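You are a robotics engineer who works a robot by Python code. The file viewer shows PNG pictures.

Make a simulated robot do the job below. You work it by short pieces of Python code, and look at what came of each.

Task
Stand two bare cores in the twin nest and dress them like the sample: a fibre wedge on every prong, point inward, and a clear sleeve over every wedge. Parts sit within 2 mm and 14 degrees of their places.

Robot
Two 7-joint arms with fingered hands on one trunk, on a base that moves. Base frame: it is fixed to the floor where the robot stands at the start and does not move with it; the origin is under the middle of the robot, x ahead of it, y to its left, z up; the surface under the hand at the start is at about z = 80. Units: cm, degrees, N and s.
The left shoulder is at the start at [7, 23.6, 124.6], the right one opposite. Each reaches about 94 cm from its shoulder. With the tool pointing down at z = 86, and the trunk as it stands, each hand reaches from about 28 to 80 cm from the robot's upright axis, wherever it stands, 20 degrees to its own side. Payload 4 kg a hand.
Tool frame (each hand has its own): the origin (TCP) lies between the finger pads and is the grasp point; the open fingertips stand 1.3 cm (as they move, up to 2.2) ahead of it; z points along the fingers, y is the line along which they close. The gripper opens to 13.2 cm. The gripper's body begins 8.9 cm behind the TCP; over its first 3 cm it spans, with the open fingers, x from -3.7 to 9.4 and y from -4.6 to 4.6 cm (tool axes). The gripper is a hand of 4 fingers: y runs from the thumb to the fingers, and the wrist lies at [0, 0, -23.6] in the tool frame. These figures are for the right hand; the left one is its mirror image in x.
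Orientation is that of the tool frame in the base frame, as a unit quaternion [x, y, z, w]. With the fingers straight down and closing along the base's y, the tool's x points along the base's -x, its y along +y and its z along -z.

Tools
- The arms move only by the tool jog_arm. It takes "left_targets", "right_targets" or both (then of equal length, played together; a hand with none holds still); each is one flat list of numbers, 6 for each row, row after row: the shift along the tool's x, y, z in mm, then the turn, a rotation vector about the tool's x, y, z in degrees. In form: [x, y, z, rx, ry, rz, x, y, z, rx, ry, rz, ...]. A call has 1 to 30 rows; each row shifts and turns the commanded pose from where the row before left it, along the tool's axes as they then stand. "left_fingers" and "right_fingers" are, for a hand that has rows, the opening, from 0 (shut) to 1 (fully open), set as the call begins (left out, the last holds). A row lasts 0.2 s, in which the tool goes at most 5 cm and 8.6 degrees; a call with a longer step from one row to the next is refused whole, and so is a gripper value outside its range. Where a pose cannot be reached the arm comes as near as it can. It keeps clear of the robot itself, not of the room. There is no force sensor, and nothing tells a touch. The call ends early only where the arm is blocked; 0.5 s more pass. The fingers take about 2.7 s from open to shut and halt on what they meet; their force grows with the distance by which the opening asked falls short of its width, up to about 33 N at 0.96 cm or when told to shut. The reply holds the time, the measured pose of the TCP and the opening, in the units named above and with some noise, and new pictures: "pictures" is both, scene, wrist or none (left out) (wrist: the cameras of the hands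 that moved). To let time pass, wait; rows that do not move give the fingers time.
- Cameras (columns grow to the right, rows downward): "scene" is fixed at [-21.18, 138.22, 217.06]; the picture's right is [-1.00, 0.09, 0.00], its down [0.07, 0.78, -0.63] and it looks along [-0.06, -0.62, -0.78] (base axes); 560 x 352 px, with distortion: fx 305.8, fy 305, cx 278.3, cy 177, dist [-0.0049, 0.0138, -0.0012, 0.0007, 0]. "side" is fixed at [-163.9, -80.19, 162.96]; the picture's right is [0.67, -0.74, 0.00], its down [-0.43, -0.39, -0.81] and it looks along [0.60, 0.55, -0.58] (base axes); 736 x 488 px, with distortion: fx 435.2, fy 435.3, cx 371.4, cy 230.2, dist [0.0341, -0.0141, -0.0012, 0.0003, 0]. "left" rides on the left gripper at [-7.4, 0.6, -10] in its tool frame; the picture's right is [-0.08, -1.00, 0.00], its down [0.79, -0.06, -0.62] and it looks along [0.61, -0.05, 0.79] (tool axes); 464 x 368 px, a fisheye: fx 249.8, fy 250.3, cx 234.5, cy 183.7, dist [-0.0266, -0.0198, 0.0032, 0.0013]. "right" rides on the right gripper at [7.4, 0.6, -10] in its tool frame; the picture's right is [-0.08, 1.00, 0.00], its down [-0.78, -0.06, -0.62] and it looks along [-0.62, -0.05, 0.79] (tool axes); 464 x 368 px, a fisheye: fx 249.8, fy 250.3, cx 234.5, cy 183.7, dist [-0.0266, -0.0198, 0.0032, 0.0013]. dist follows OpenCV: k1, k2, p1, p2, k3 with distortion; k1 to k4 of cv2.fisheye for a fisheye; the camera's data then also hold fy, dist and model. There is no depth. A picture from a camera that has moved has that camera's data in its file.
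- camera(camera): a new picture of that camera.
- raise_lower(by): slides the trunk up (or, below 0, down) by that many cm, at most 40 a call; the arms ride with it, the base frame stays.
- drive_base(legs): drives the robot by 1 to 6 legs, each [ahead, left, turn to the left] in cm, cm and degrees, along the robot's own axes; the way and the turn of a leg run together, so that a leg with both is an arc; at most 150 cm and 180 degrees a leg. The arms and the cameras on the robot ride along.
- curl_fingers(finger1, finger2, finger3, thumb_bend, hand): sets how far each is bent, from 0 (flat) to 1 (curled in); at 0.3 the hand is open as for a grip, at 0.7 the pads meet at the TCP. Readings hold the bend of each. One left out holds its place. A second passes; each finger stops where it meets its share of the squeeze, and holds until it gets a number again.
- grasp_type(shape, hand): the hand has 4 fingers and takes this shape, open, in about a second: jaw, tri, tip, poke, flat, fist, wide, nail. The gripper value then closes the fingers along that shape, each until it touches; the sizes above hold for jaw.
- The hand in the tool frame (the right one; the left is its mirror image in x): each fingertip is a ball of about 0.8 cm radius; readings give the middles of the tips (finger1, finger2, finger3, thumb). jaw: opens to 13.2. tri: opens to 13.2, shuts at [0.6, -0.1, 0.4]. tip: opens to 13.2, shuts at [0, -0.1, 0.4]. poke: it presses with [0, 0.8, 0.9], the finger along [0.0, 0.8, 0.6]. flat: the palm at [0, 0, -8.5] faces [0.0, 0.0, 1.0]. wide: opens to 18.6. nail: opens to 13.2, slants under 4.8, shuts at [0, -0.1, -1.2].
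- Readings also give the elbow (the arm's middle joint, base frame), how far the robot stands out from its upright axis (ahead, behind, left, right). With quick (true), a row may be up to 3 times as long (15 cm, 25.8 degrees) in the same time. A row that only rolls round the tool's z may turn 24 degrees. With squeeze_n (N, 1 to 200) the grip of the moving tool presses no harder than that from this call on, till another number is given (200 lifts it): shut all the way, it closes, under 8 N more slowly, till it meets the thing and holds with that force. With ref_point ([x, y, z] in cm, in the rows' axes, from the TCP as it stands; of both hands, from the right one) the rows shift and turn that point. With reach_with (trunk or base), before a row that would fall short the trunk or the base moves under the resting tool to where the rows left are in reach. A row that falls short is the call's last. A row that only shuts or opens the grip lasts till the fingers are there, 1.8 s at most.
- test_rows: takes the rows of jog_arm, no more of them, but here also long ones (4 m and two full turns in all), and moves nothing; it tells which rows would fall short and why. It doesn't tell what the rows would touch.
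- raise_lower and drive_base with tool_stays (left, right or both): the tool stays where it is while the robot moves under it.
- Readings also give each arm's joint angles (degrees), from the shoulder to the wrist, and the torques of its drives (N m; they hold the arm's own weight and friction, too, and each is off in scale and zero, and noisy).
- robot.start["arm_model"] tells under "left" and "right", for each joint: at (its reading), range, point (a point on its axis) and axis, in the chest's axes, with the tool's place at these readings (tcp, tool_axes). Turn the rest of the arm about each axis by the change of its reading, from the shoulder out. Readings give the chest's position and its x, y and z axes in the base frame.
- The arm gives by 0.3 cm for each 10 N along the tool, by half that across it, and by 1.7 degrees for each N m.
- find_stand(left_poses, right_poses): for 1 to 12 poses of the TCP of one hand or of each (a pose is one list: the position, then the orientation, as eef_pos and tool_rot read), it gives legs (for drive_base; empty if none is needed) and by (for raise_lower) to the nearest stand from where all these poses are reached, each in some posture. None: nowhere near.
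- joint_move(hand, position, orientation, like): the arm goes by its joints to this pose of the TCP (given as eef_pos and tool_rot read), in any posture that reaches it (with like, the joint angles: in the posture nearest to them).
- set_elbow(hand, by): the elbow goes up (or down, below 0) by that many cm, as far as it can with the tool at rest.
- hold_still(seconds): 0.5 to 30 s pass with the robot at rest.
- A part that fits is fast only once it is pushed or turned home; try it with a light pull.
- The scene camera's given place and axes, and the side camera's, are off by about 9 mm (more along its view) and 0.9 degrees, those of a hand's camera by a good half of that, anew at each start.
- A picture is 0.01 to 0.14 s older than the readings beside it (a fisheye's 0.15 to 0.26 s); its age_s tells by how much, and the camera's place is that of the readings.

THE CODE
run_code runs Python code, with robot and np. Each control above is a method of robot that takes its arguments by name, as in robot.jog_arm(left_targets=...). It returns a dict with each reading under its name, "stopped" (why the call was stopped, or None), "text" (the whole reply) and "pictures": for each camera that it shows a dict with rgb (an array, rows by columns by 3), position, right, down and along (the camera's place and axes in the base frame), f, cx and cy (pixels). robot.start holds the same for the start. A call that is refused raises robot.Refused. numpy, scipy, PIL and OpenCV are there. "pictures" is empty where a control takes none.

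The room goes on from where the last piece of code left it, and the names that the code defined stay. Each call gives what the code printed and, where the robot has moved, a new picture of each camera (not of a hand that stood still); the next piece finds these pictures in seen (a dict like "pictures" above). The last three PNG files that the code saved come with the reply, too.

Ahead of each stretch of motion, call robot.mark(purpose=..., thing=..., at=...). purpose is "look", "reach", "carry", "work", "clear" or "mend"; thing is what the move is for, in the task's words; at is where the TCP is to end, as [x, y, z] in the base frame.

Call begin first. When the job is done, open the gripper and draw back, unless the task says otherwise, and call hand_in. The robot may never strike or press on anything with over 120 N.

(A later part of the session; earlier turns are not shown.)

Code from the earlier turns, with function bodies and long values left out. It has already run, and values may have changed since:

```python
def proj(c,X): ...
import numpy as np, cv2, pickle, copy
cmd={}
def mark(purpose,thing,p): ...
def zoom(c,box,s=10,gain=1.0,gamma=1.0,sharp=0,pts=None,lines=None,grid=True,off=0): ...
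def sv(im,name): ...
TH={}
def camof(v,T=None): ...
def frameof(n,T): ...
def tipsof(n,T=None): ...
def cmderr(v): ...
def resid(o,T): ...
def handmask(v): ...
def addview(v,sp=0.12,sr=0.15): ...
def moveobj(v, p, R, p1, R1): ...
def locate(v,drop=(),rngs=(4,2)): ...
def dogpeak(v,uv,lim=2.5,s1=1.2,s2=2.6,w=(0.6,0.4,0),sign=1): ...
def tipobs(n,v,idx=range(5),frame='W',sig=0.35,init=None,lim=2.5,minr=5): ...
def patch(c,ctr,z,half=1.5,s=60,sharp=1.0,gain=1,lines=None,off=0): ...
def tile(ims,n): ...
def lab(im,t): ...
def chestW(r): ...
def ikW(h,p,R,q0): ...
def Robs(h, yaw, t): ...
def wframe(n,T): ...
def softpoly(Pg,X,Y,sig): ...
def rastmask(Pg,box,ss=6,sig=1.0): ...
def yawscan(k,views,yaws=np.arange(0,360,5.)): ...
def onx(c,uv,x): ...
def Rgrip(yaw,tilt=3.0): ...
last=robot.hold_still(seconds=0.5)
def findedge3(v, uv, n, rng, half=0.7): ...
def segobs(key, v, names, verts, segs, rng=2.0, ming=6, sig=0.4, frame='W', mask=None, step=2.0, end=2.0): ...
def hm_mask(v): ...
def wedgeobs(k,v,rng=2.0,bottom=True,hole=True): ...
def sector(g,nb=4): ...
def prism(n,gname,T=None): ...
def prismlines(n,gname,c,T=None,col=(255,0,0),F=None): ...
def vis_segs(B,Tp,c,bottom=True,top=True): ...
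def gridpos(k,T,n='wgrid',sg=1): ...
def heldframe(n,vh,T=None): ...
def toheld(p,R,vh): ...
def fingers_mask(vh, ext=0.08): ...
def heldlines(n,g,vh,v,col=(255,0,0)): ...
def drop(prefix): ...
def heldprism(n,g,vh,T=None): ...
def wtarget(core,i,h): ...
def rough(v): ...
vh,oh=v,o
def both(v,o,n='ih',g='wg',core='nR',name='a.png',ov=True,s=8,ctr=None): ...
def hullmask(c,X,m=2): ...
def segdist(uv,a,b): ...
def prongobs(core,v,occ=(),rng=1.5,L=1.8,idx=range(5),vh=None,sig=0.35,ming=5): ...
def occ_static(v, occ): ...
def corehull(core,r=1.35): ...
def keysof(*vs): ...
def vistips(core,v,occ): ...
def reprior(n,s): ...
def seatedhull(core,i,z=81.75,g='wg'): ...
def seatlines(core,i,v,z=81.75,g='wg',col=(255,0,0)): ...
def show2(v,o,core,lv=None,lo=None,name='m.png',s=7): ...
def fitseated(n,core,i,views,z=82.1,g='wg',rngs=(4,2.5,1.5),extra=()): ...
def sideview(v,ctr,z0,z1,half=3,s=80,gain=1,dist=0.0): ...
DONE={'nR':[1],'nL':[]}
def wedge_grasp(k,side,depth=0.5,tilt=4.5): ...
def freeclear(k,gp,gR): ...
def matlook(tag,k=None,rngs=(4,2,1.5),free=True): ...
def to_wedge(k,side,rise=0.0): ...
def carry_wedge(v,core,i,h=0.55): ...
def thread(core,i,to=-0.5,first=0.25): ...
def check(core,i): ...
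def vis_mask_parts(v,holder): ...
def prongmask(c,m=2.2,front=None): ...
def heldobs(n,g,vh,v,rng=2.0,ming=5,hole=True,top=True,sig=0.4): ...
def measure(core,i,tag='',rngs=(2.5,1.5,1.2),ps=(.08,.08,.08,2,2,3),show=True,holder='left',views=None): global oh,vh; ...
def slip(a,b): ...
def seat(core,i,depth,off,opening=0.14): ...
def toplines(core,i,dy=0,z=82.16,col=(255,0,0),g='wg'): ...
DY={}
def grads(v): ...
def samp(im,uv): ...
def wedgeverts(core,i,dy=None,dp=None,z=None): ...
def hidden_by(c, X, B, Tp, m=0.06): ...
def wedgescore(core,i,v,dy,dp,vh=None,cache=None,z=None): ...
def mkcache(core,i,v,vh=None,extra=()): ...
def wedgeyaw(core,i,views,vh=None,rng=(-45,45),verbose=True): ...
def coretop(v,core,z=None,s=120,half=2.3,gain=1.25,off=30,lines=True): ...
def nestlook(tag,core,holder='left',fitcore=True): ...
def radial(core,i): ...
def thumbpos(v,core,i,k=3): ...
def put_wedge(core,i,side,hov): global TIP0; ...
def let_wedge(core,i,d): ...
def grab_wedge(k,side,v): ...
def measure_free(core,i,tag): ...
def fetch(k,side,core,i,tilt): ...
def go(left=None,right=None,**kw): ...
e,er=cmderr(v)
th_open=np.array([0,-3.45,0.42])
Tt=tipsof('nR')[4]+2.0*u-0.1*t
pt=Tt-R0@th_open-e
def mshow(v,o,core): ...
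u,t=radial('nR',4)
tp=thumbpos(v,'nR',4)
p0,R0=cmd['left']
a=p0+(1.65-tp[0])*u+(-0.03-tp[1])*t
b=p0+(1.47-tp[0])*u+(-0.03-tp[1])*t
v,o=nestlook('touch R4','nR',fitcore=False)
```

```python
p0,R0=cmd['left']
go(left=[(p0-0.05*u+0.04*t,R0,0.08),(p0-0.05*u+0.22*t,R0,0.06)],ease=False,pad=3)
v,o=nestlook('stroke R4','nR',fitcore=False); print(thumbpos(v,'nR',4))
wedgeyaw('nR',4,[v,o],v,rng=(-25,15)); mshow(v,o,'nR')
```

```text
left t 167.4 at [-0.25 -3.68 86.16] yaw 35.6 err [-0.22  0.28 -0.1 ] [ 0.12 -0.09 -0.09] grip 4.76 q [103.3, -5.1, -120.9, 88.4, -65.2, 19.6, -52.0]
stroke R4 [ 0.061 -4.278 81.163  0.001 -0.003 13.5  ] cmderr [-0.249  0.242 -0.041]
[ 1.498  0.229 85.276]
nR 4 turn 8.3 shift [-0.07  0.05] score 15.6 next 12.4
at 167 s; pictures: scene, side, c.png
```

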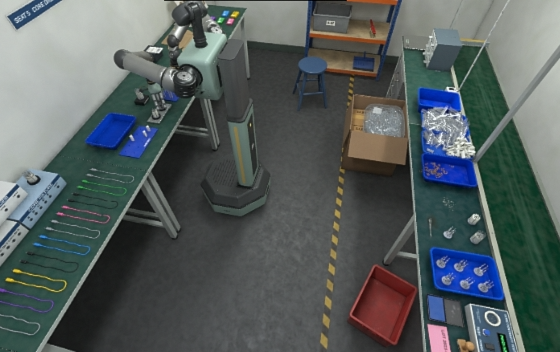

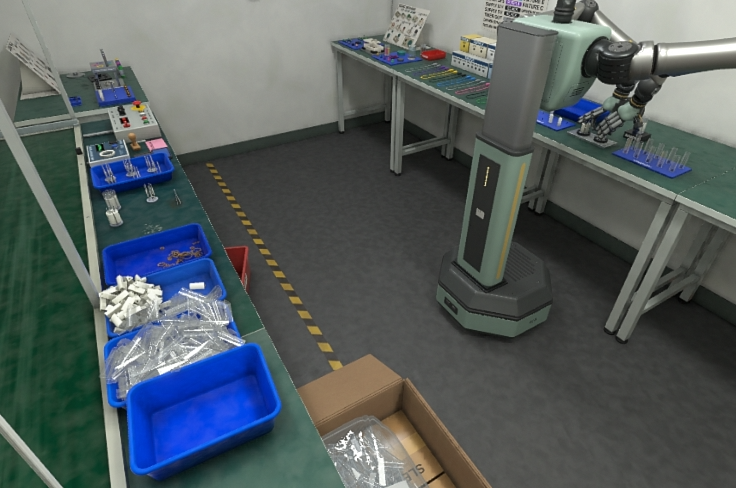

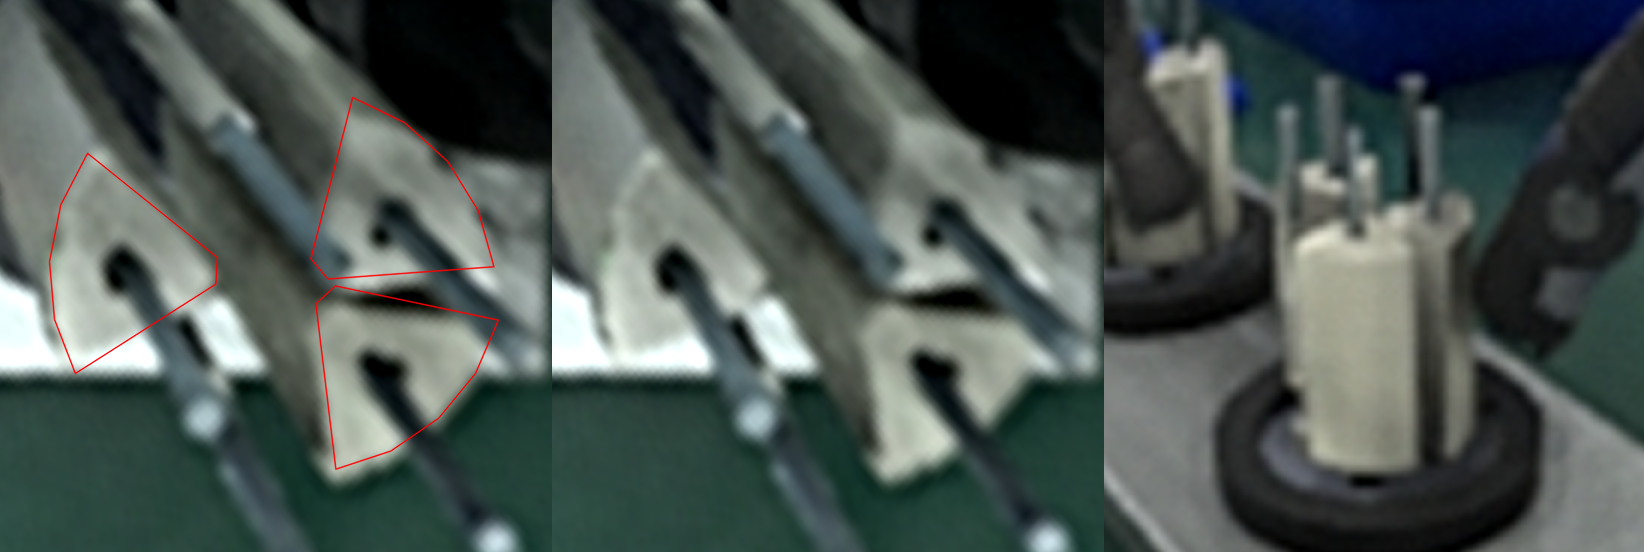

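```python
p0,R0=cmd['left']
go(left=[(p0+0.01*u-0.075*t,R0,0.04)],ease=False,pad=3)
v,o=nestlook('stroke R4 b','nR',fitcore=False); print(thumbpos(v,'nR',4))
wedgeyaw('nR',4,[v,o],v,rng=(-25,15)); mshow(v,o,'nR')
```

```text
left t 168.5 at [-0.26 -3.71 86.18] yaw 35.6 err [-0.17  0.31 -0.08] [ 0.12 -0.09 -0.09] grip 4.76 q [103.3, -5.2, -120.9, 88.4, -65.2, 19.6, -52.0]
stroke R4 b [ 0.061 -4.278 81.163  0.001 -0.003 13.5  ] cmderr [-0.206  0.258 -0.014]
[ 1.518  0.2   85.303]
nR 4 turn 6.6 shift [-0.1   0.02] score 16.7 next 12.1
at 169 s; pictures: scene, side, c.png
```

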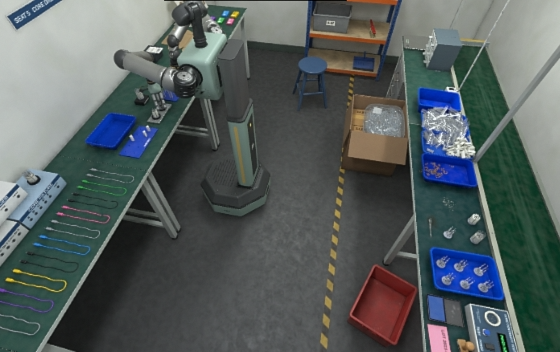

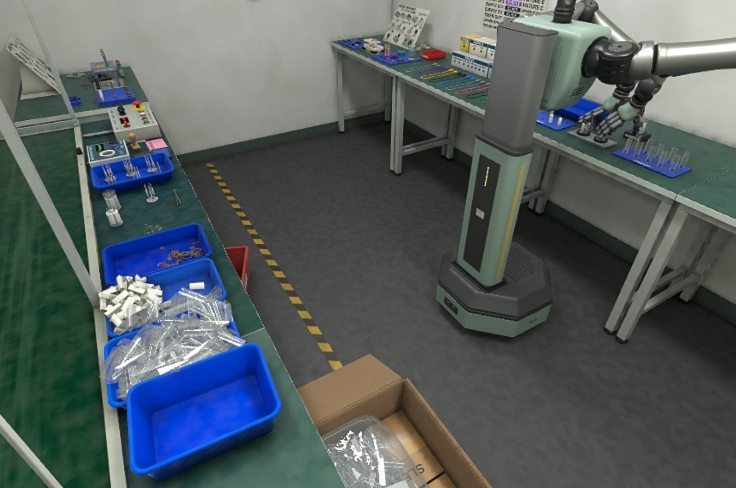

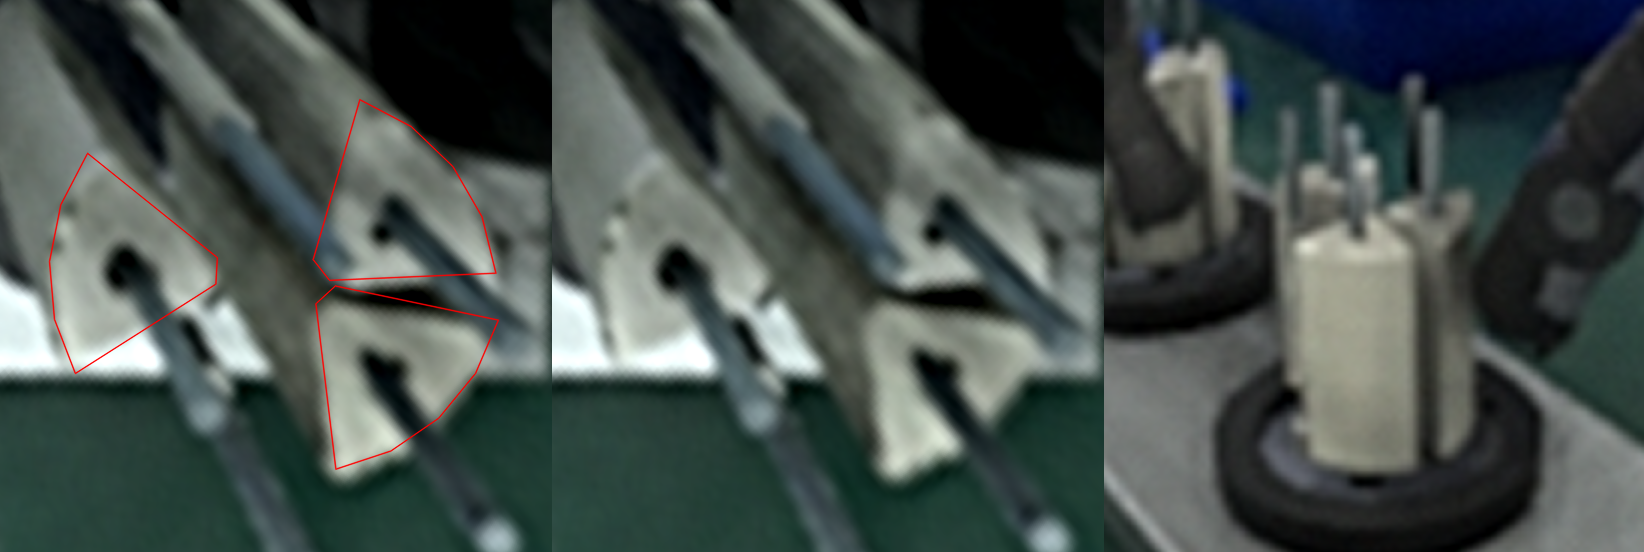

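```python
p0,R0=cmd['left']
go(left=[(p0-0.07*t,R0,0.04),(p0-0.07*t+0.15*u,R0,0.08),(p0-0.07*t+0.45*u,R0,0.2)],ease=False,pad=3)
v,o=nestlook('off R4','nR'); print(thumbpos(v,'nR',4))
for j in DONE['nR']: wedgeyaw('nR',j,[v,o],v,rng=(-20,20))
mshow(v,o,'nR')
```

```text
left t 170.4 at [-0.07 -4.25 86.22] yaw 35.6 err [-0.16  0.19 -0.04] [ 0.12 -0.09 -0.09] grip 4.76 q [103.2, -5.9, -120.8, 87.6, -65.3, 19.9, -52.1]
off R4 [ 0.044 -4.275 81.164 -0.002 -0.004 12.631] cmderr [-0.334  0.226 -0.023]
[ 1.938  0.062 85.294]
nR 1 turn 1.3 shift [0.01 0.04] score 18.4 next 12.8
nR 3 turn -6.5 shift [ 0.03 -0.04] score 29.8 next 23.2
nR 4 turn 0.8 shift [0.01 0.  ] score 16.1 next 14.4
at 170 s; pictures: scene, left, side, c.png
```

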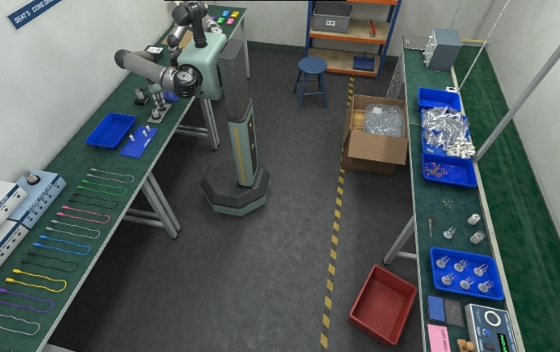

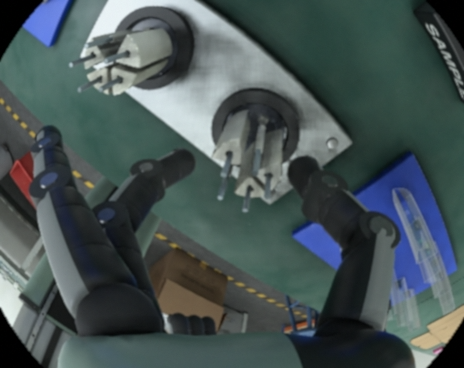

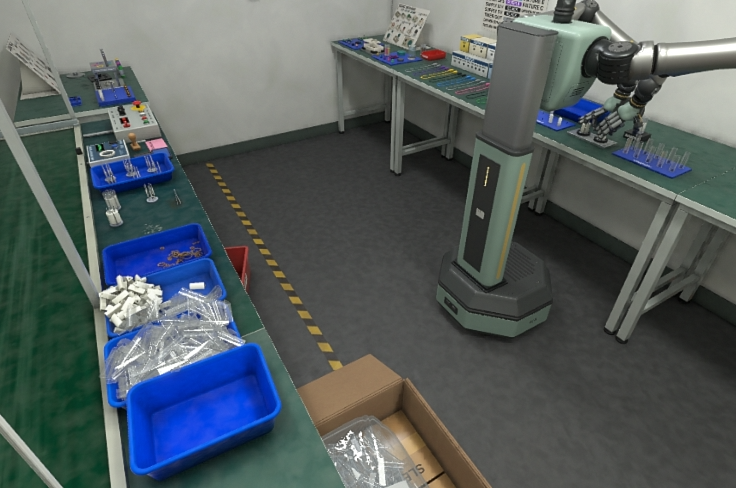

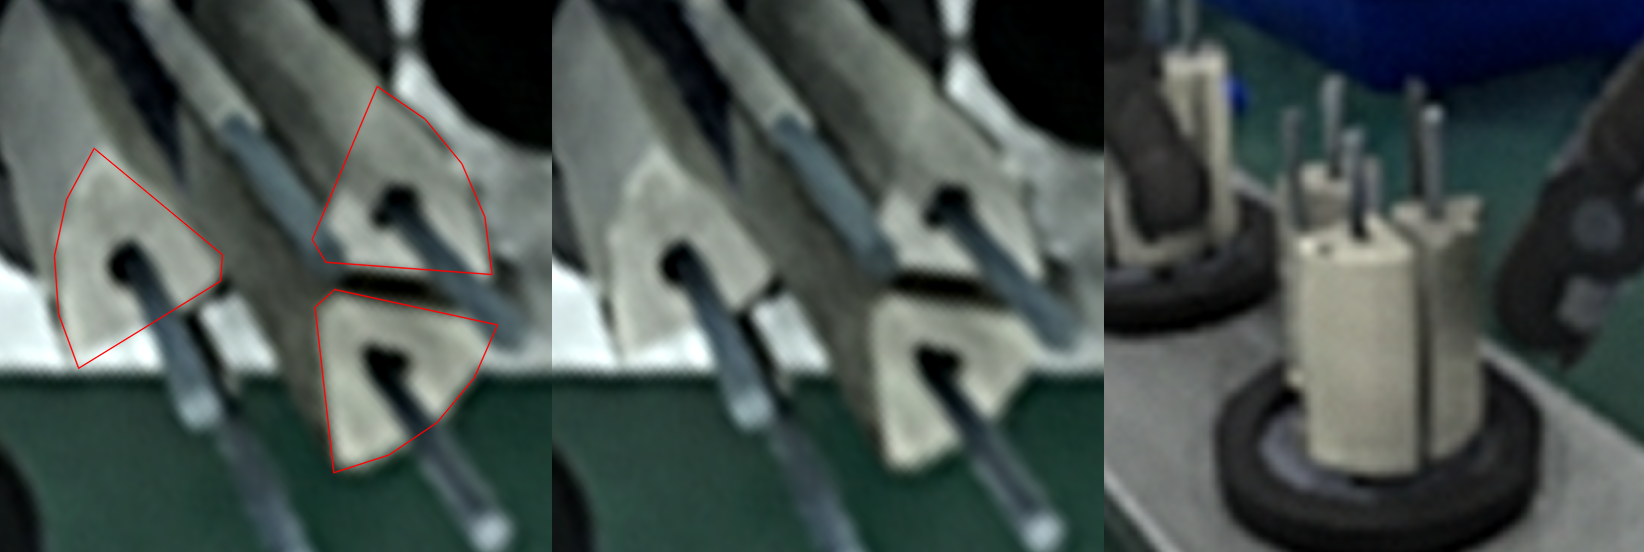

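```python
import dis,io
def brief(f):
    s=io.StringIO(); dis.dis(f,file=s); out=[]
    for l in s.getvalue().splitlines():
        p=l.split()
        if '(' in l: out.append(l[l.index('(')+1:l.rindex(')')] if ')' in l else l)
        elif any(x in l for x in('BUILD_LIST','BUILD_TUPLE','CALL')): out.append('<'+p[-2][:7]+p[-1]+'>')
    print(' '.join(out))
brief(to_wedge); print(); brief(carry_wedge)
for tilt in (2,3,4): gp,gR,psi=wedge_grasp('w1','T',0.5,tilt); print(tilt,psi,freeclear('w1',gp,gR))
```

```text
S_ wedge_grasp + NULL k, side <CALL2> gp, gR psi cmd 'left' p0, R0 E0 'left' e print + NULL k 'psi %.0f' psi % 'spare finger clearance' freeclear + NULL k, gp gR <CALL3> <CALL4> mark + NULL 'reach' 'fibre wedge' gp <CALL3> gp, e - <BUILD_L0> (0, 0, 2.8) + hv hv None 2 p0 None 2 - d np linalg norm + NULL|self d <CALL1> D, d D / u Slerp + NULL 0 1 <BUILD_L2> Rot from_matrix + NULL|self R0, gR <BUILD_L2> <CALL1> <CALL2> S_ S_ <BUILD_T1> <code object <lambda> at 0x7f18501db630, file "<string>", line 36> closure Ri max + NULL p0 2 rise + 91.2 <CALL2> zt zt, p0 2 - 0.5 bool(>) to L1 np r_ p0 None 2 p0 2 0.6 zt, p0 2 - * + <BUILD_T2> R0 1.5 <BUILD_T3> <BUILD_L1> to L2 <BUILD_L0> np r_ p0 None 2 2.5 u * + zt <BUILD_T2> Ri 2.5 D / 0.5 * <CALL1> 3 <BUILD_T3> np r_ hv None 2 3 u * - 91.0 <BUILD_T2> Ri 0.92 <CALL1> 4.5 <BUILD_T3> hv, gR 2.5 <BUILD_T3> <BUILD_L3> + wps go + NULL wps 0.2 2 ('left', 'lf', 'pad') <CALL_KW3> matlook + NULL 'pre ' k + <CALL1> v v S_ t <CALL1> as_matrix + NULL|self <CALL0>

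S_ cmd 'left' p0, R0 heldframe + NULL 'ih' v <CALL2> p, R moveobj + NULL v, p R <BUILD_L3> wtarget + NULL core, i h <CALL3> INTRINSIC_LIST_TO_TUPLE <CALL_FU0> tp, tR tp cmderr + NULL v <CALL1> 0 + EN - tp Slerp + NULL 0 1 <BUILD_L2> Rot from_matrix + NULL|self R0, tR <BUILD_L2> <CALL1> <CALL2> S_ S_ <BUILD_T1> <code object <lambda> at 0x7f18501db830, file "<string>", line 57> closure Ri tp None 2 p0 None 2 - d np linalg norm + NULL|self d <CALL1> D, d D / u mark + NULL 'carry' 'fibre wedge' tp <BUILD_L0> (0, 0, 2.9) - <CALL3> go + NULL p0 <BUILD_L0> (0, 0, 2.2) + R0 1.1 <BUILD_T3> p0 <BUILD_L0> (0, 0, 4.8) + R0 2.6 <BUILD_T3> np r_ p0 None 2 4 u * + 92.8 <BUILD_T2> Ri 0.15 <CALL1> 4 <BUILD_T3> np r_ tp None 2 1.5 u * - tp 2 0.9 + <BUILD_T2> Ri 0.97 <CALL1> 4.5 <BUILD_T3> tp, tR 1.3 <BUILD_T3> <BUILD_L5> 2 ('left', 'pad') <CALL_KW2> print + NULL 'yaw' yawof + NULL tR <CALL1> <CALL2> None S_ t <CALL1> as_matrix + NULL|self <CALL0>
2 102.72538407180056 (np.float64(6.59), 'w0')
3 102.72538407180056 (np.float64(6.58), 'w0')
4 102.72538407180056 (np.float64(6.58), 'w0')
at 170 s; pictures: none, as the robot has not moved
```

```python
p0,R0=cmd['left']; mark('clear','fibre wedge',p0+[0,0,4.9])
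go(left=[(p0+0.1*u+[0,0,1.5],R0,0.9),(p0+0.1*u+[0,0,4.9],R0,2.0)],ease=False)
TH['nR'][:]=[0.07,-4.27,81.164,0,0,13.4]
off,rot=fetch('w1','T','nR',2,3.0); hov=vh
```

```text
left t 171.6 at [-0.24 -4.46 91.25] yaw 35.7 err [-0.37  0.05  0.09] [ 0.17 -0.2   0.01] grip 4.76 q [108.2, -4.6, -117.1, 89.8, -68.5, 23.7, -51.8]
w1 psi 103 spare finger clearance (np.float64(6.58), 'w0')
left t 175.2 at [-1.37 22.65 87.6 ] yaw 102.4 err [-0.46  0.15  0.13] [ 0.16  0.13 -0.36] grip 2.79 q [105.8, 44.9, -122.0, 116.3, -67.3, 3.9, -8.7]
[-1.032 22.677 12.333]
psi 102.3 e [-0.489  0.048  0.074] [ 0.286  0.03  -0.201]
left t 176.7 at [-0.97 22.63 84.39] yaw 102.4 err [-0.25  0.06 -0.17] [-0.02  0.03 -0.16] grip 2.8 q [102.8, 44.0, -124.2, 113.7, -63.5, 1.7, -10.6]
left t 178.2 at [-0.99 22.65 84.39] yaw 102.4 err [-0.27  0.08 -0.17] [-0.02  0.03 -0.16] grip 1.15 q [102.8, 44.1, -124.2, 113.7, -63.5, 1.6, -10.6]
tips [[-2.3, 9.08, -0.14], [0.05, 1.08, 0.41], [2.28, 8.94, -0.16], [0.0, -1.4, 0.27]]
expected in hand [ -0.011  -0.274  -3.765  -3.005  -0.185 -90.189]
ih [ -0.086  -0.243  -3.756  -2.64   -0.015 -89.982] [0.839]
left t 182.0 at [-0.99 -3.86 92.09] yaw 67.6 err [-0.19  0.05 -0.06] [-0.   -0.28  0.22] grip 1.1 q [106.7, 3.8, -111.6, 99.3, -68.0, 15.4, -17.2]
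yaw 67.38445663072754
hover nR2 offset [ 0.16  -0.102  0.556] rot [ 0.9 -2.5  3. ] | ih [  0.129  -0.332  -3.629  -4.541  -1.75  -87.684] sd [0.03 0.01 0.03 0.18 0.36 0.46] sq [0.799] core [ 0.086 -4.192 81.164 -0.058 -0.001 12.99 ] rms [0.53 0.38] cmderr [-0.216  0.016 -0.058]
at 182 s; pictures: scene, left, side, g.png, m.png
```

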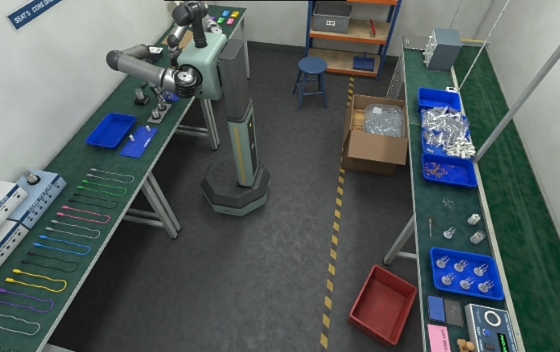

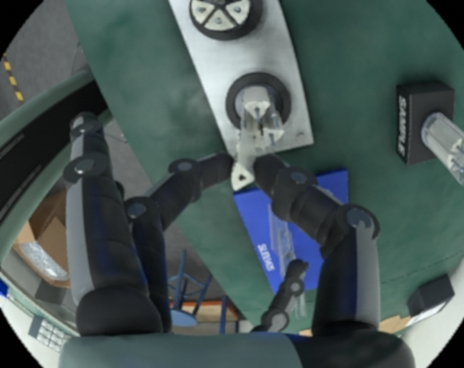

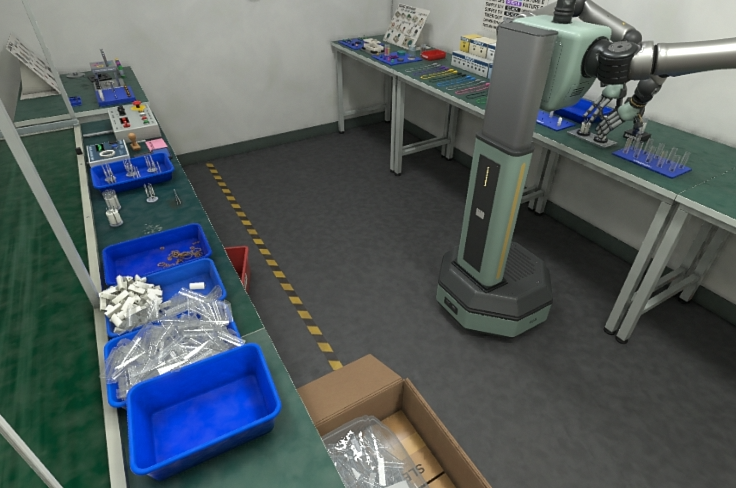

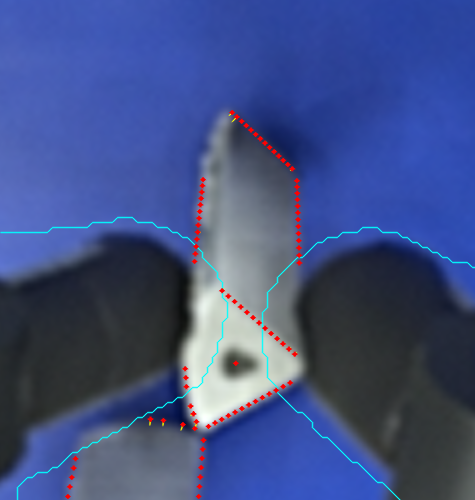

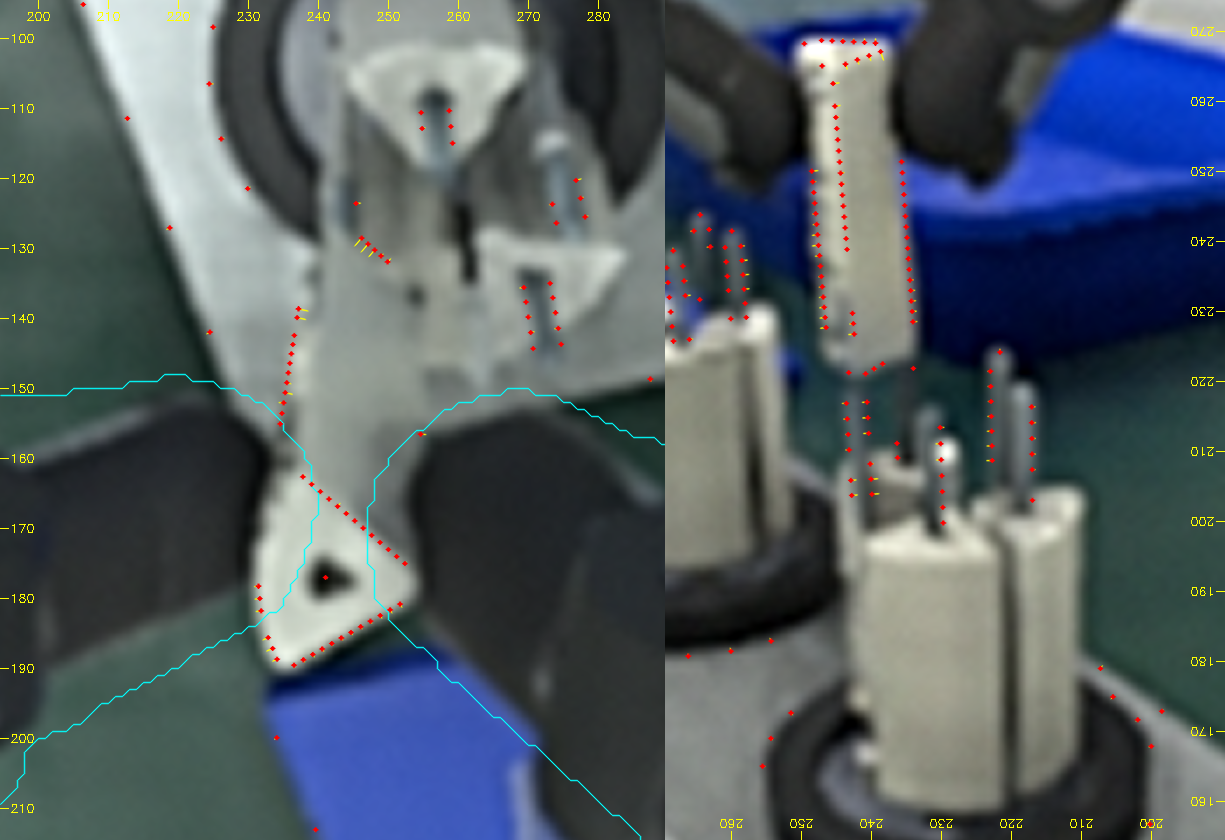

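```python
TH['nR'][:]=[0.08,-4.26,81.164,0,0,13.4]; TH['ih'][:]=[-0.01,-0.32,-3.62,-4.3,0.2,-90.0]
off,rot=measure('nR',2,'hover b',rngs=(1.2,1.0),ps=(.02,.04,.04,1.0,0.3,1.0)); hov=vh
print(TH['nR'])
v,o=vh,oh
keep=TH['nR'].copy(); TH['nR'][:]=[0.08,-4.26,81.164,0,0,13.4]
for j in (1,4): wedgeyaw('nR',j,[v],v,rng=(-20,20))
c=camof(v); L=[]
for j in DONE['nR']:
    B,Tp=wedgeverts('nR',j,DY[('nR',j)],np.zeros(2)); L.append(proj(c,np.vstack([Tp,Tp[:1]])))
for j in range(5): L.append(proj(c,np.array([tipsof('nR')[j],tipsof('nR')[j]-[0,0,1.7]])))
B,Tp=heldprism('ih','wg',v); V=np.vstack([B,Tp]); L+=[proj(c,V[[a,b]]) for a,b in vis_segs(B,Tp,c)]
sv(np.hstack([zoom(v,(225,90,295,195),8,sharp=1,lines=L,grid=False),zoom(v,(225,90,295,195),8,sharp=1,grid=False)]),'c.png')
```

```text
hover b offset [ 0.099 -0.211  0.571] rot [-0.7 -1.7  2.5] | ih [  0.007  -0.316  -3.632  -4.439  -0.015 -88.244] sd [0.01 0.01 0.02 0.16 0.21 0.41] sq [0.791] core [ 0.091 -4.187 81.163 -0.052 -0.009 12.976] rms [0.34 0.43] cmderr [-0.211  0.018 -0.043]
[ 0.091 -4.187 81.163 -0.052 -0.009 12.976]
nR 1 turn -7.3 shift [0.02 0.05] score 20.1 next 18.3
nR 4 turn -2.4 shift [-0.04  0.01] score 13.3 next 10.8
at 182 s; pictures: m.png, c.png
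```

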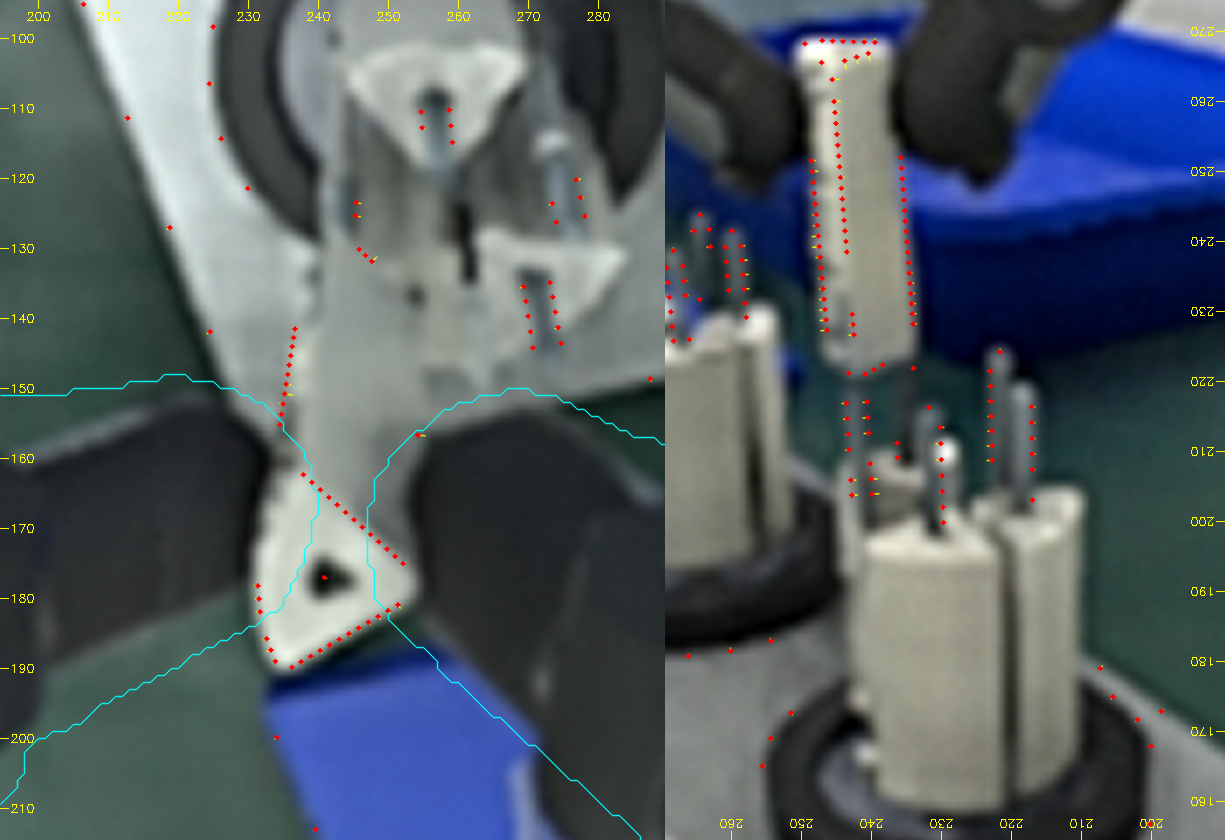

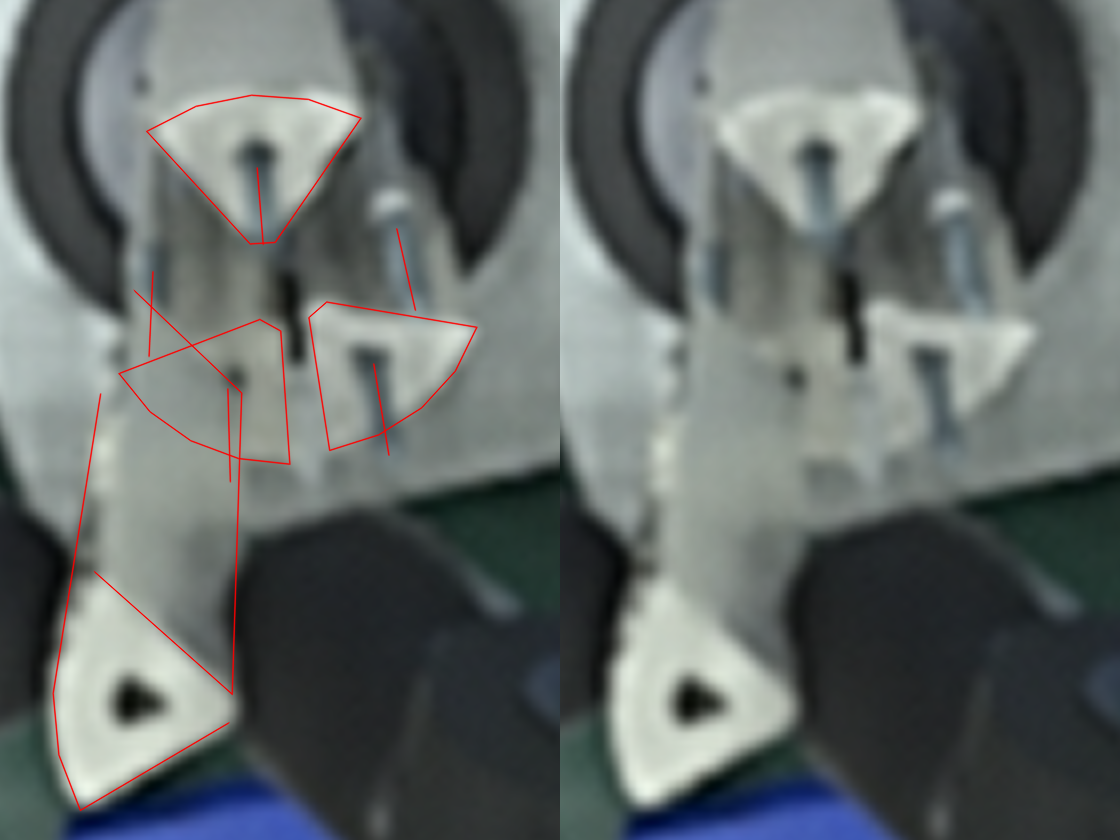

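```python
TH['nR'][:]=[0.085,-4.235,81.164,0,0,13.4]; TH['ih'][5]=-89.0
def near(core,i,h=0.28,ps=(.015,.03,.03,0.7,0.3,1.0),keepcore=True):
    global hov
    k=TH[core].copy()
    p,R=heldframe('ih',vh); a,Ra=moveobj(vh,p,R,*wtarget(core,i,h)); print('step',a-cmd['left'][0])
    go(left=[(a,Ra,0.3)],ease=False,w=4,pad=3)
    off,rot=measure(core,i,'near',rngs=(1.2,1.0),ps=ps); hov=vh
    if keepcore:
        TH[core][:]=0.6*k+0.4*TH[core]; TH[core][3:5]=0
        print('offset with blended core',heldframe('ih',vh)[0]-tipsof(core)[i])
near('nR',2)
```

```text
step [ 0.001  0.11  -0.286]
left t 183.5 at [-0.95 -3.75 91.82] yaw 66.2 err [-0.16  0.06 -0.05] [ 0.04 -0.2   0.14] grip 1.1 q [106.5, 3.2, -112.2, 97.5, -68.3, 17.4, -19.9]
near offset [0.059 0.062 0.311] rot [-0.1 -0.6  0.8] | ih [  0.011  -0.332  -3.624  -4.796  -0.019 -88.351] sd [0.01 0.01 0.02 0.18 0.19 0.46] sq [0.79] core [ 0.075 -4.206 81.163 -0.023 -0.01  13.105] rms [0.27 0.43] cmderr [-0.193  0.12  -0.019]
offset with blended core [0.053 0.086 0.31 ]
at 184 s; pictures: scene, side, m.png
```

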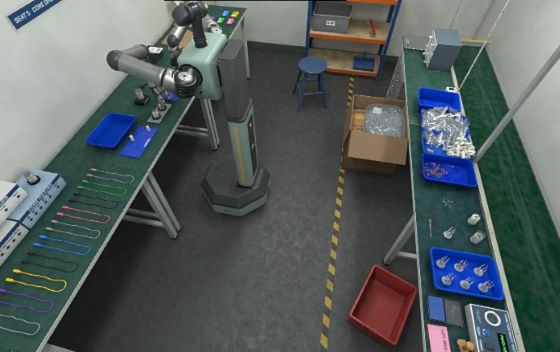

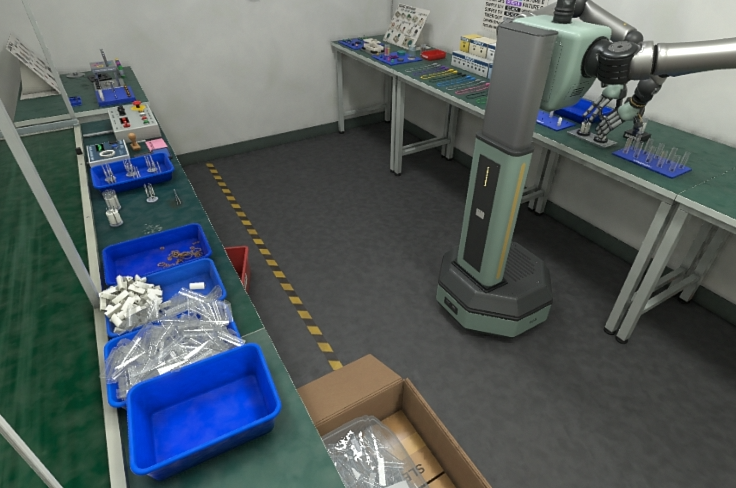

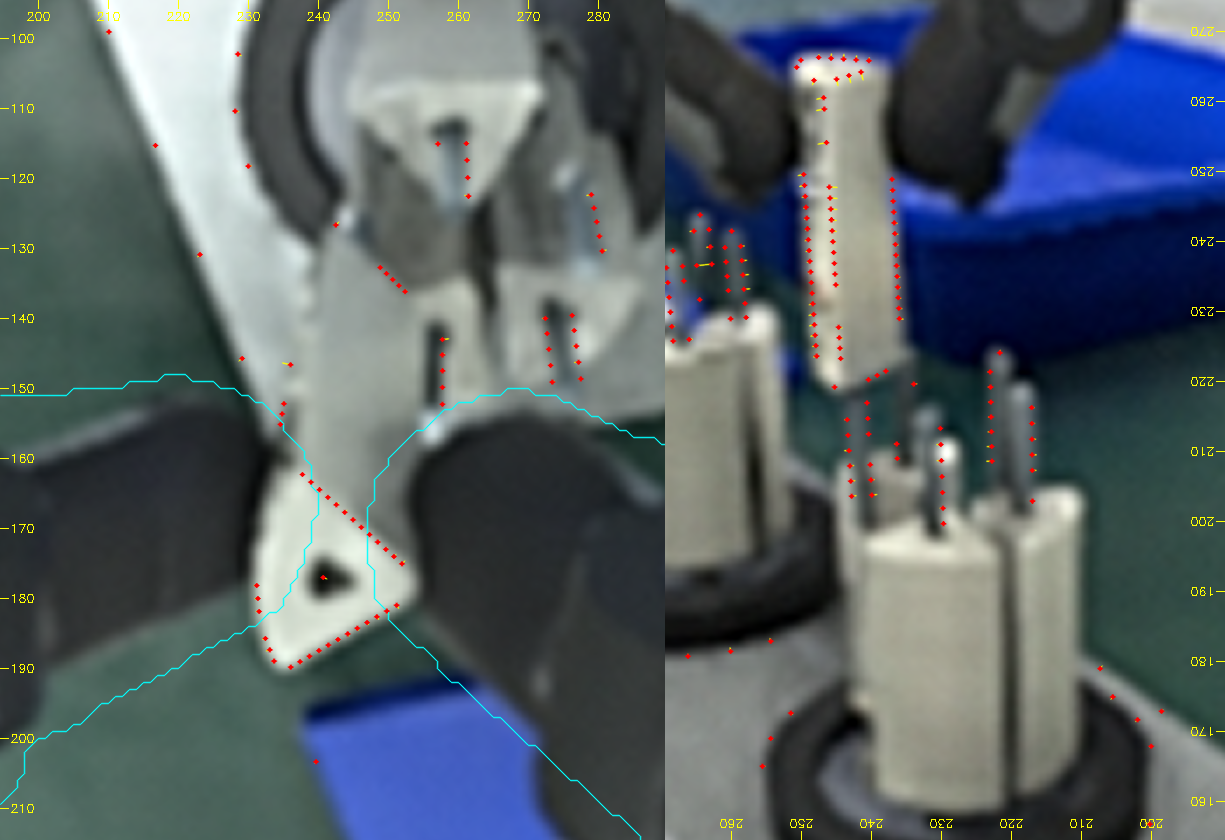

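```python
d=put_wedge('nR',2,'T',hov)
```

```text
left t 184.6 at [-0.88 -3.63 91.14] yaw 65.3 err [-0.07  0.27  0.08] [-0.15  0.15 -0.09] grip 1.1 q [105.6, 3.0, -112.9, 96.5, -67.8, 17.7, -21.6]
in nR2 offset [-0.017  0.082 -0.465] rot [-0.5  1.  -0.2] | ih [ -0.022  -0.303  -3.622  -4.332   0.584 -88.126] sd [0.02 0.01 0.02 0.18 0.24 0.45] sq [0.787] core [ 0.08  -4.187 81.164 -0.028 -0.013 13.507] rms [0.24 0.55] cmderr [-0.15   0.263  0.011]
   against the free prong [-0.016  0.119 -0.465] radial 0.06 tangential -0.10 prong moved [-0.    0.04 -0.  ]
slip [ 0.1 -0.2]
left t 185.9 at [-0.84 -3.84 89.48] yaw 65.3 err [-0.04  0.15  0.01] [-0.07  0.07 -0.1 ] grip 1.1 q [104.0, 2.4, -113.8, 95.8, -67.0, 16.2, -21.6]
deep nR2 offset [-0.057  0.013 -2.019] rot [0.1 0.5 1.2] | ih [  0.031  -0.323  -3.614  -4.683  -0.24  -88.478] sd [0.02 0.01 0.02 0.17 0.24 0.49] sq [0.788] core [ 0.072 -4.219 81.164 -0.001 -0.001 11.775] rms [0.21 0.45] cmderr [-0.232  0.249  0.035]
   against the free prong [-0.045  0.044 -2.019] radial 0.06 tangential -0.02 prong moved [ 0.    0.03 -0.  ]
slip [-0.1  0. ]
at 186 s; pictures: scene, left, side, m.png
```

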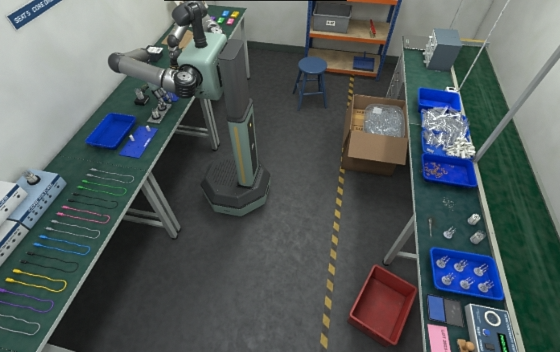

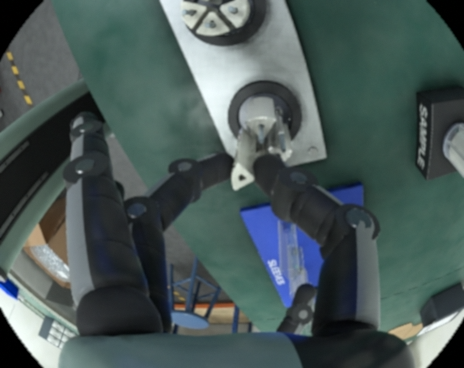

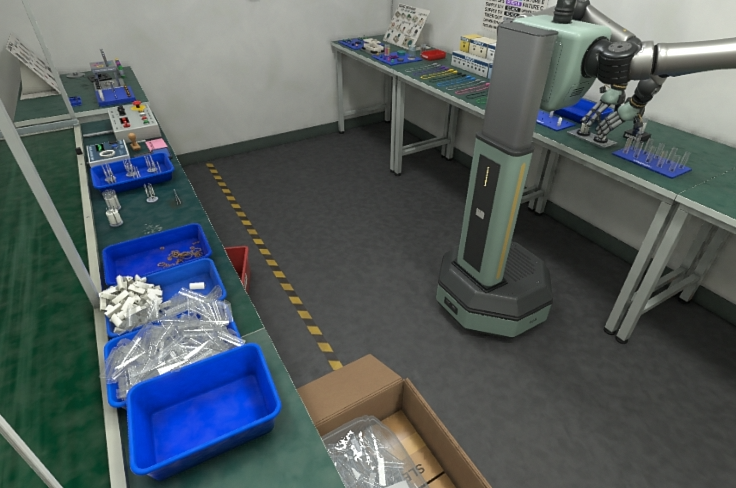

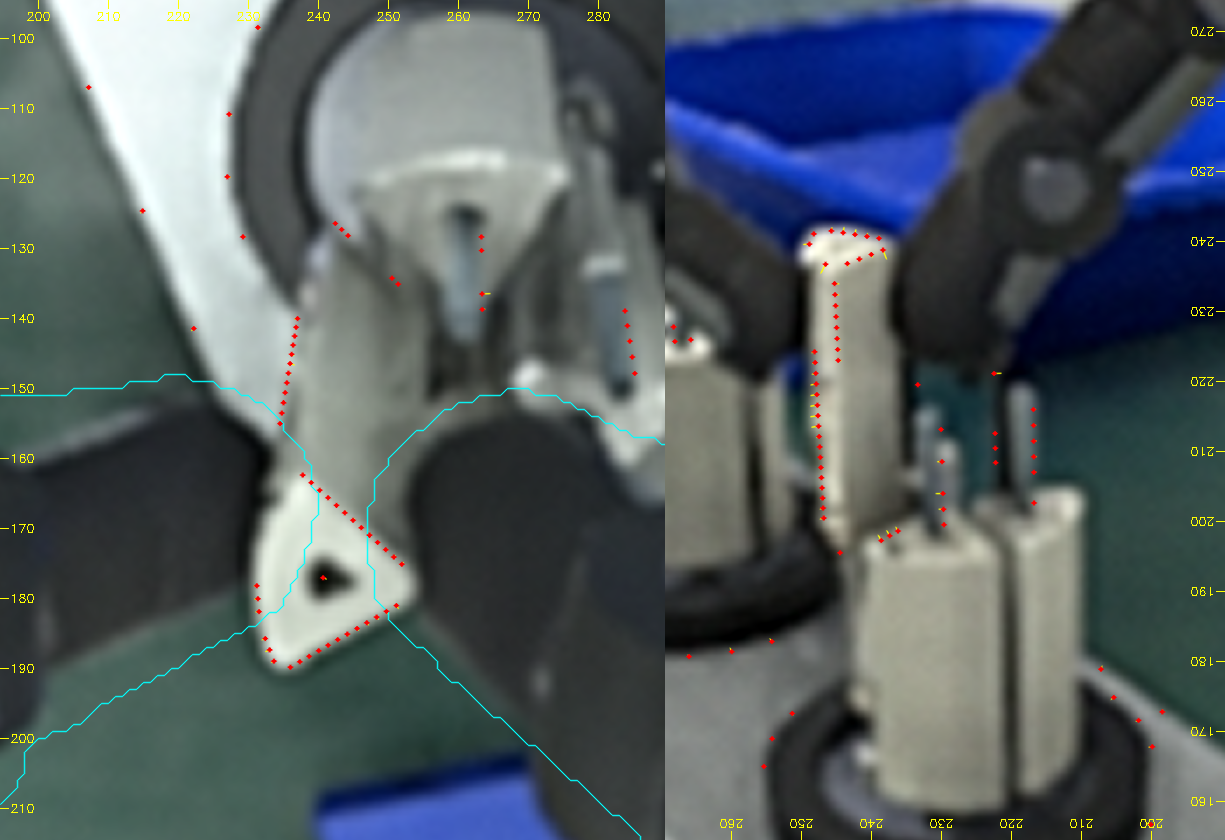

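```python
v,o=let_wedge('nR',2,d*0.8)
```

```text
left t 187.4 at [-0.84 -3.83 89.5 ] yaw 65.3 err [-0.04  0.16  0.03] [-0.07  0.07 -0.1 ] grip 1.97 q [104.0, 2.5, -113.8, 95.9, -67.0, 16.2, -21.6]
left t 188.4 at [-1.21 -3.8  91.08] yaw 65.3 err [-0.22  0.12 -0.09] [-0.07  0.07 -0.1 ] grip 1.98 q [105.9, 2.7, -113.4, 97.1, -67.1, 17.7, -20.7]
up nR2 [ 0.087 -4.167 81.163 -0.001 -0.001 12.89 ] cmderr [-0.356  0.148 -0.07 ]
nR 2 turn -2.8 shift [-0.02 -0.03] score 31.0 next 26.5
nR 1 turn -6.3 shift [-0.01 -0.05] score 29.7 next 27.7
nR 3 turn -7.9 shift [-0.  -0.1] score 23.6 next 20.9
nR 4 turn 0.6 shift [-0.   -0.04] score 23.3 next 17.1
at 188 s; pictures: scene, left, side, c.png
```

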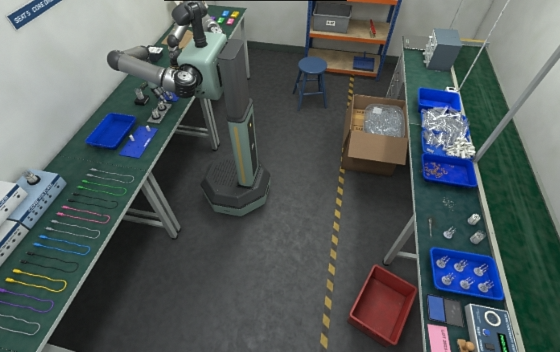

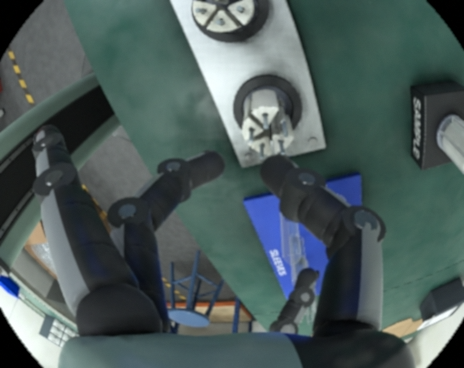

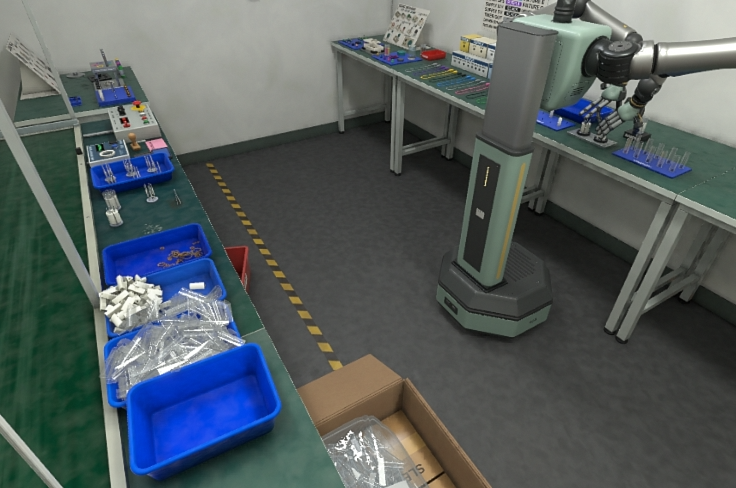

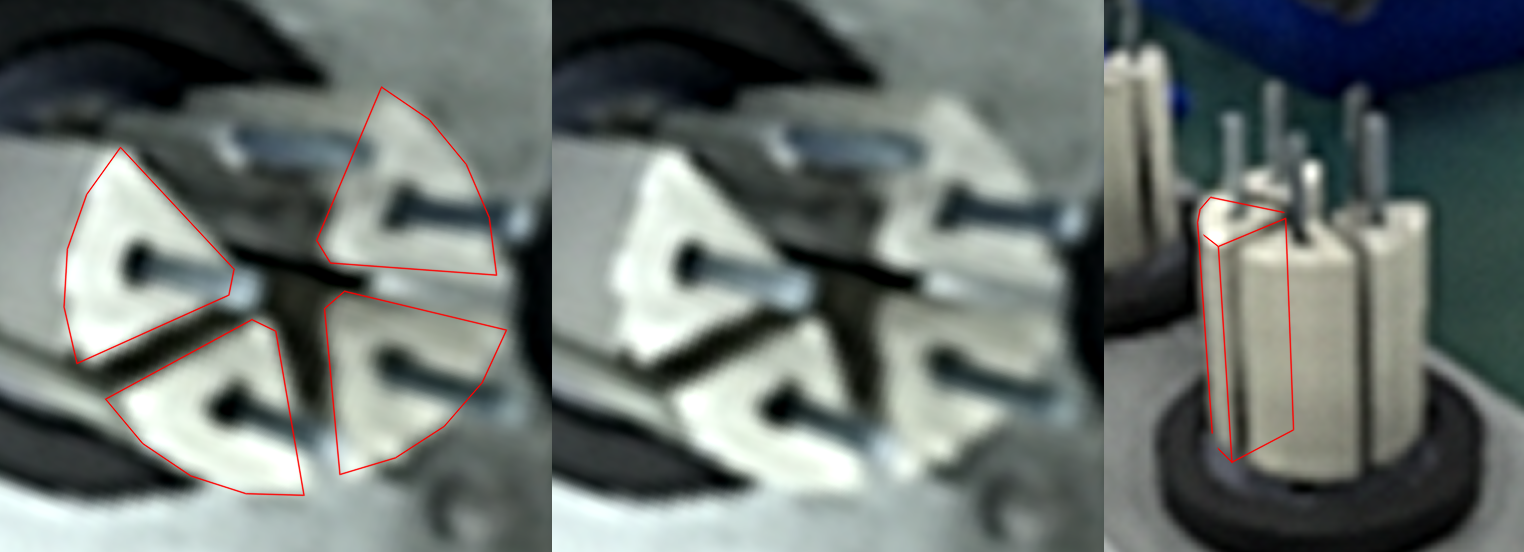

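```python
TH['nR'][:]=[0.08,-4.22,81.164,0,0,13.3]; TH['nL'][:]=[0.11,4.67,81.146,0,0,34.5]
for tilt in (2,3,4): gp,gR,psi=wedge_grasp('w7','T',0.5,tilt); print(tilt,psi,freeclear('w7',gp,gR))
print(camof(oh)['position'])
off,rot=fetch('w7','T','nL',0,3.0); hov=vh
```

```text
2 16.332861734581854 (np.float64(3.82), 'tray')
3 16.332861734581854 (np.float64(3.84), 'tray')
4 16.332861734581854 (np.float64(3.87), 'tray')
[-11.534 -22.528  96.372]
w7 psi 16 spare finger clearance (np.float64(3.84), 'tray')
left t 191.5 at [ 4.93 27.61 87.48] yaw 16.5 err [-0.24  0.02  0.01] [-0.07 -0.24  0.15] grip 2.88 q [108.4, 43.1, -127.8, 104.6, -65.4, 5.8, -104.8]
[  4.975  27.648 286.299]
psi 16.3 e [-0.239  0.097  0.018] [-0.01  -0.346  0.102]
left t 193.1 at [ 4.87 27.84 84.44] yaw 16.5 err [-0.31  0.21 -0.16] [ 0.01 -0.08  0.29] grip 2.88 q [102.9, 43.3, -125.4, 102.0, -65.1, 3.2, -106.7]
left t 195.0 at [ 4.87 27.82 84.46] yaw 16.5 err [-0.31  0.19 -0.14] [ 0.01 -0.08  0.29] grip 0.96 q [102.9, 43.3, -125.4, 102.0, -65.1, 3.2, -106.7]
tips [[-2.38, 8.93, -0.14], [0.01, 1.13, 0.48], [2.3, 8.8, -0.06], [0.02, -1.36, 0.24]]
expected in hand [  0.049  -0.392  -3.83   -2.94   -0.242 -90.004]
ih [  0.067  -0.355  -3.823  -5.889   0.418 -91.587] [0.859]
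left t 198.9 at [ 0.81  5.52 92.07] yaw -54.0 err [-0.39  0.2  -0.14] [0.12 0.1  0.01] grip 0.94 q [110.0, 15.5, -116.0, 111.7, -67.9, 5.9, -140.0]
yaw -54.00675318775062
hover nL0 offset [-0.128 -0.031  0.686] rot [0.8 0.6 0.2] | ih [  0.179  -0.328  -3.616  -5.87    1.191 -91.364] sd [0.02 0.01 0.02 0.18 0.28 0.73] sq [0.798] core [ 0.125  4.68  81.145 -0.013  0.002 34.605] rms [0.27 0.54] cmderr [-0.403  0.104 -0.015]
at 199 s; pictures: scene, left, side, g.png, m.png
```

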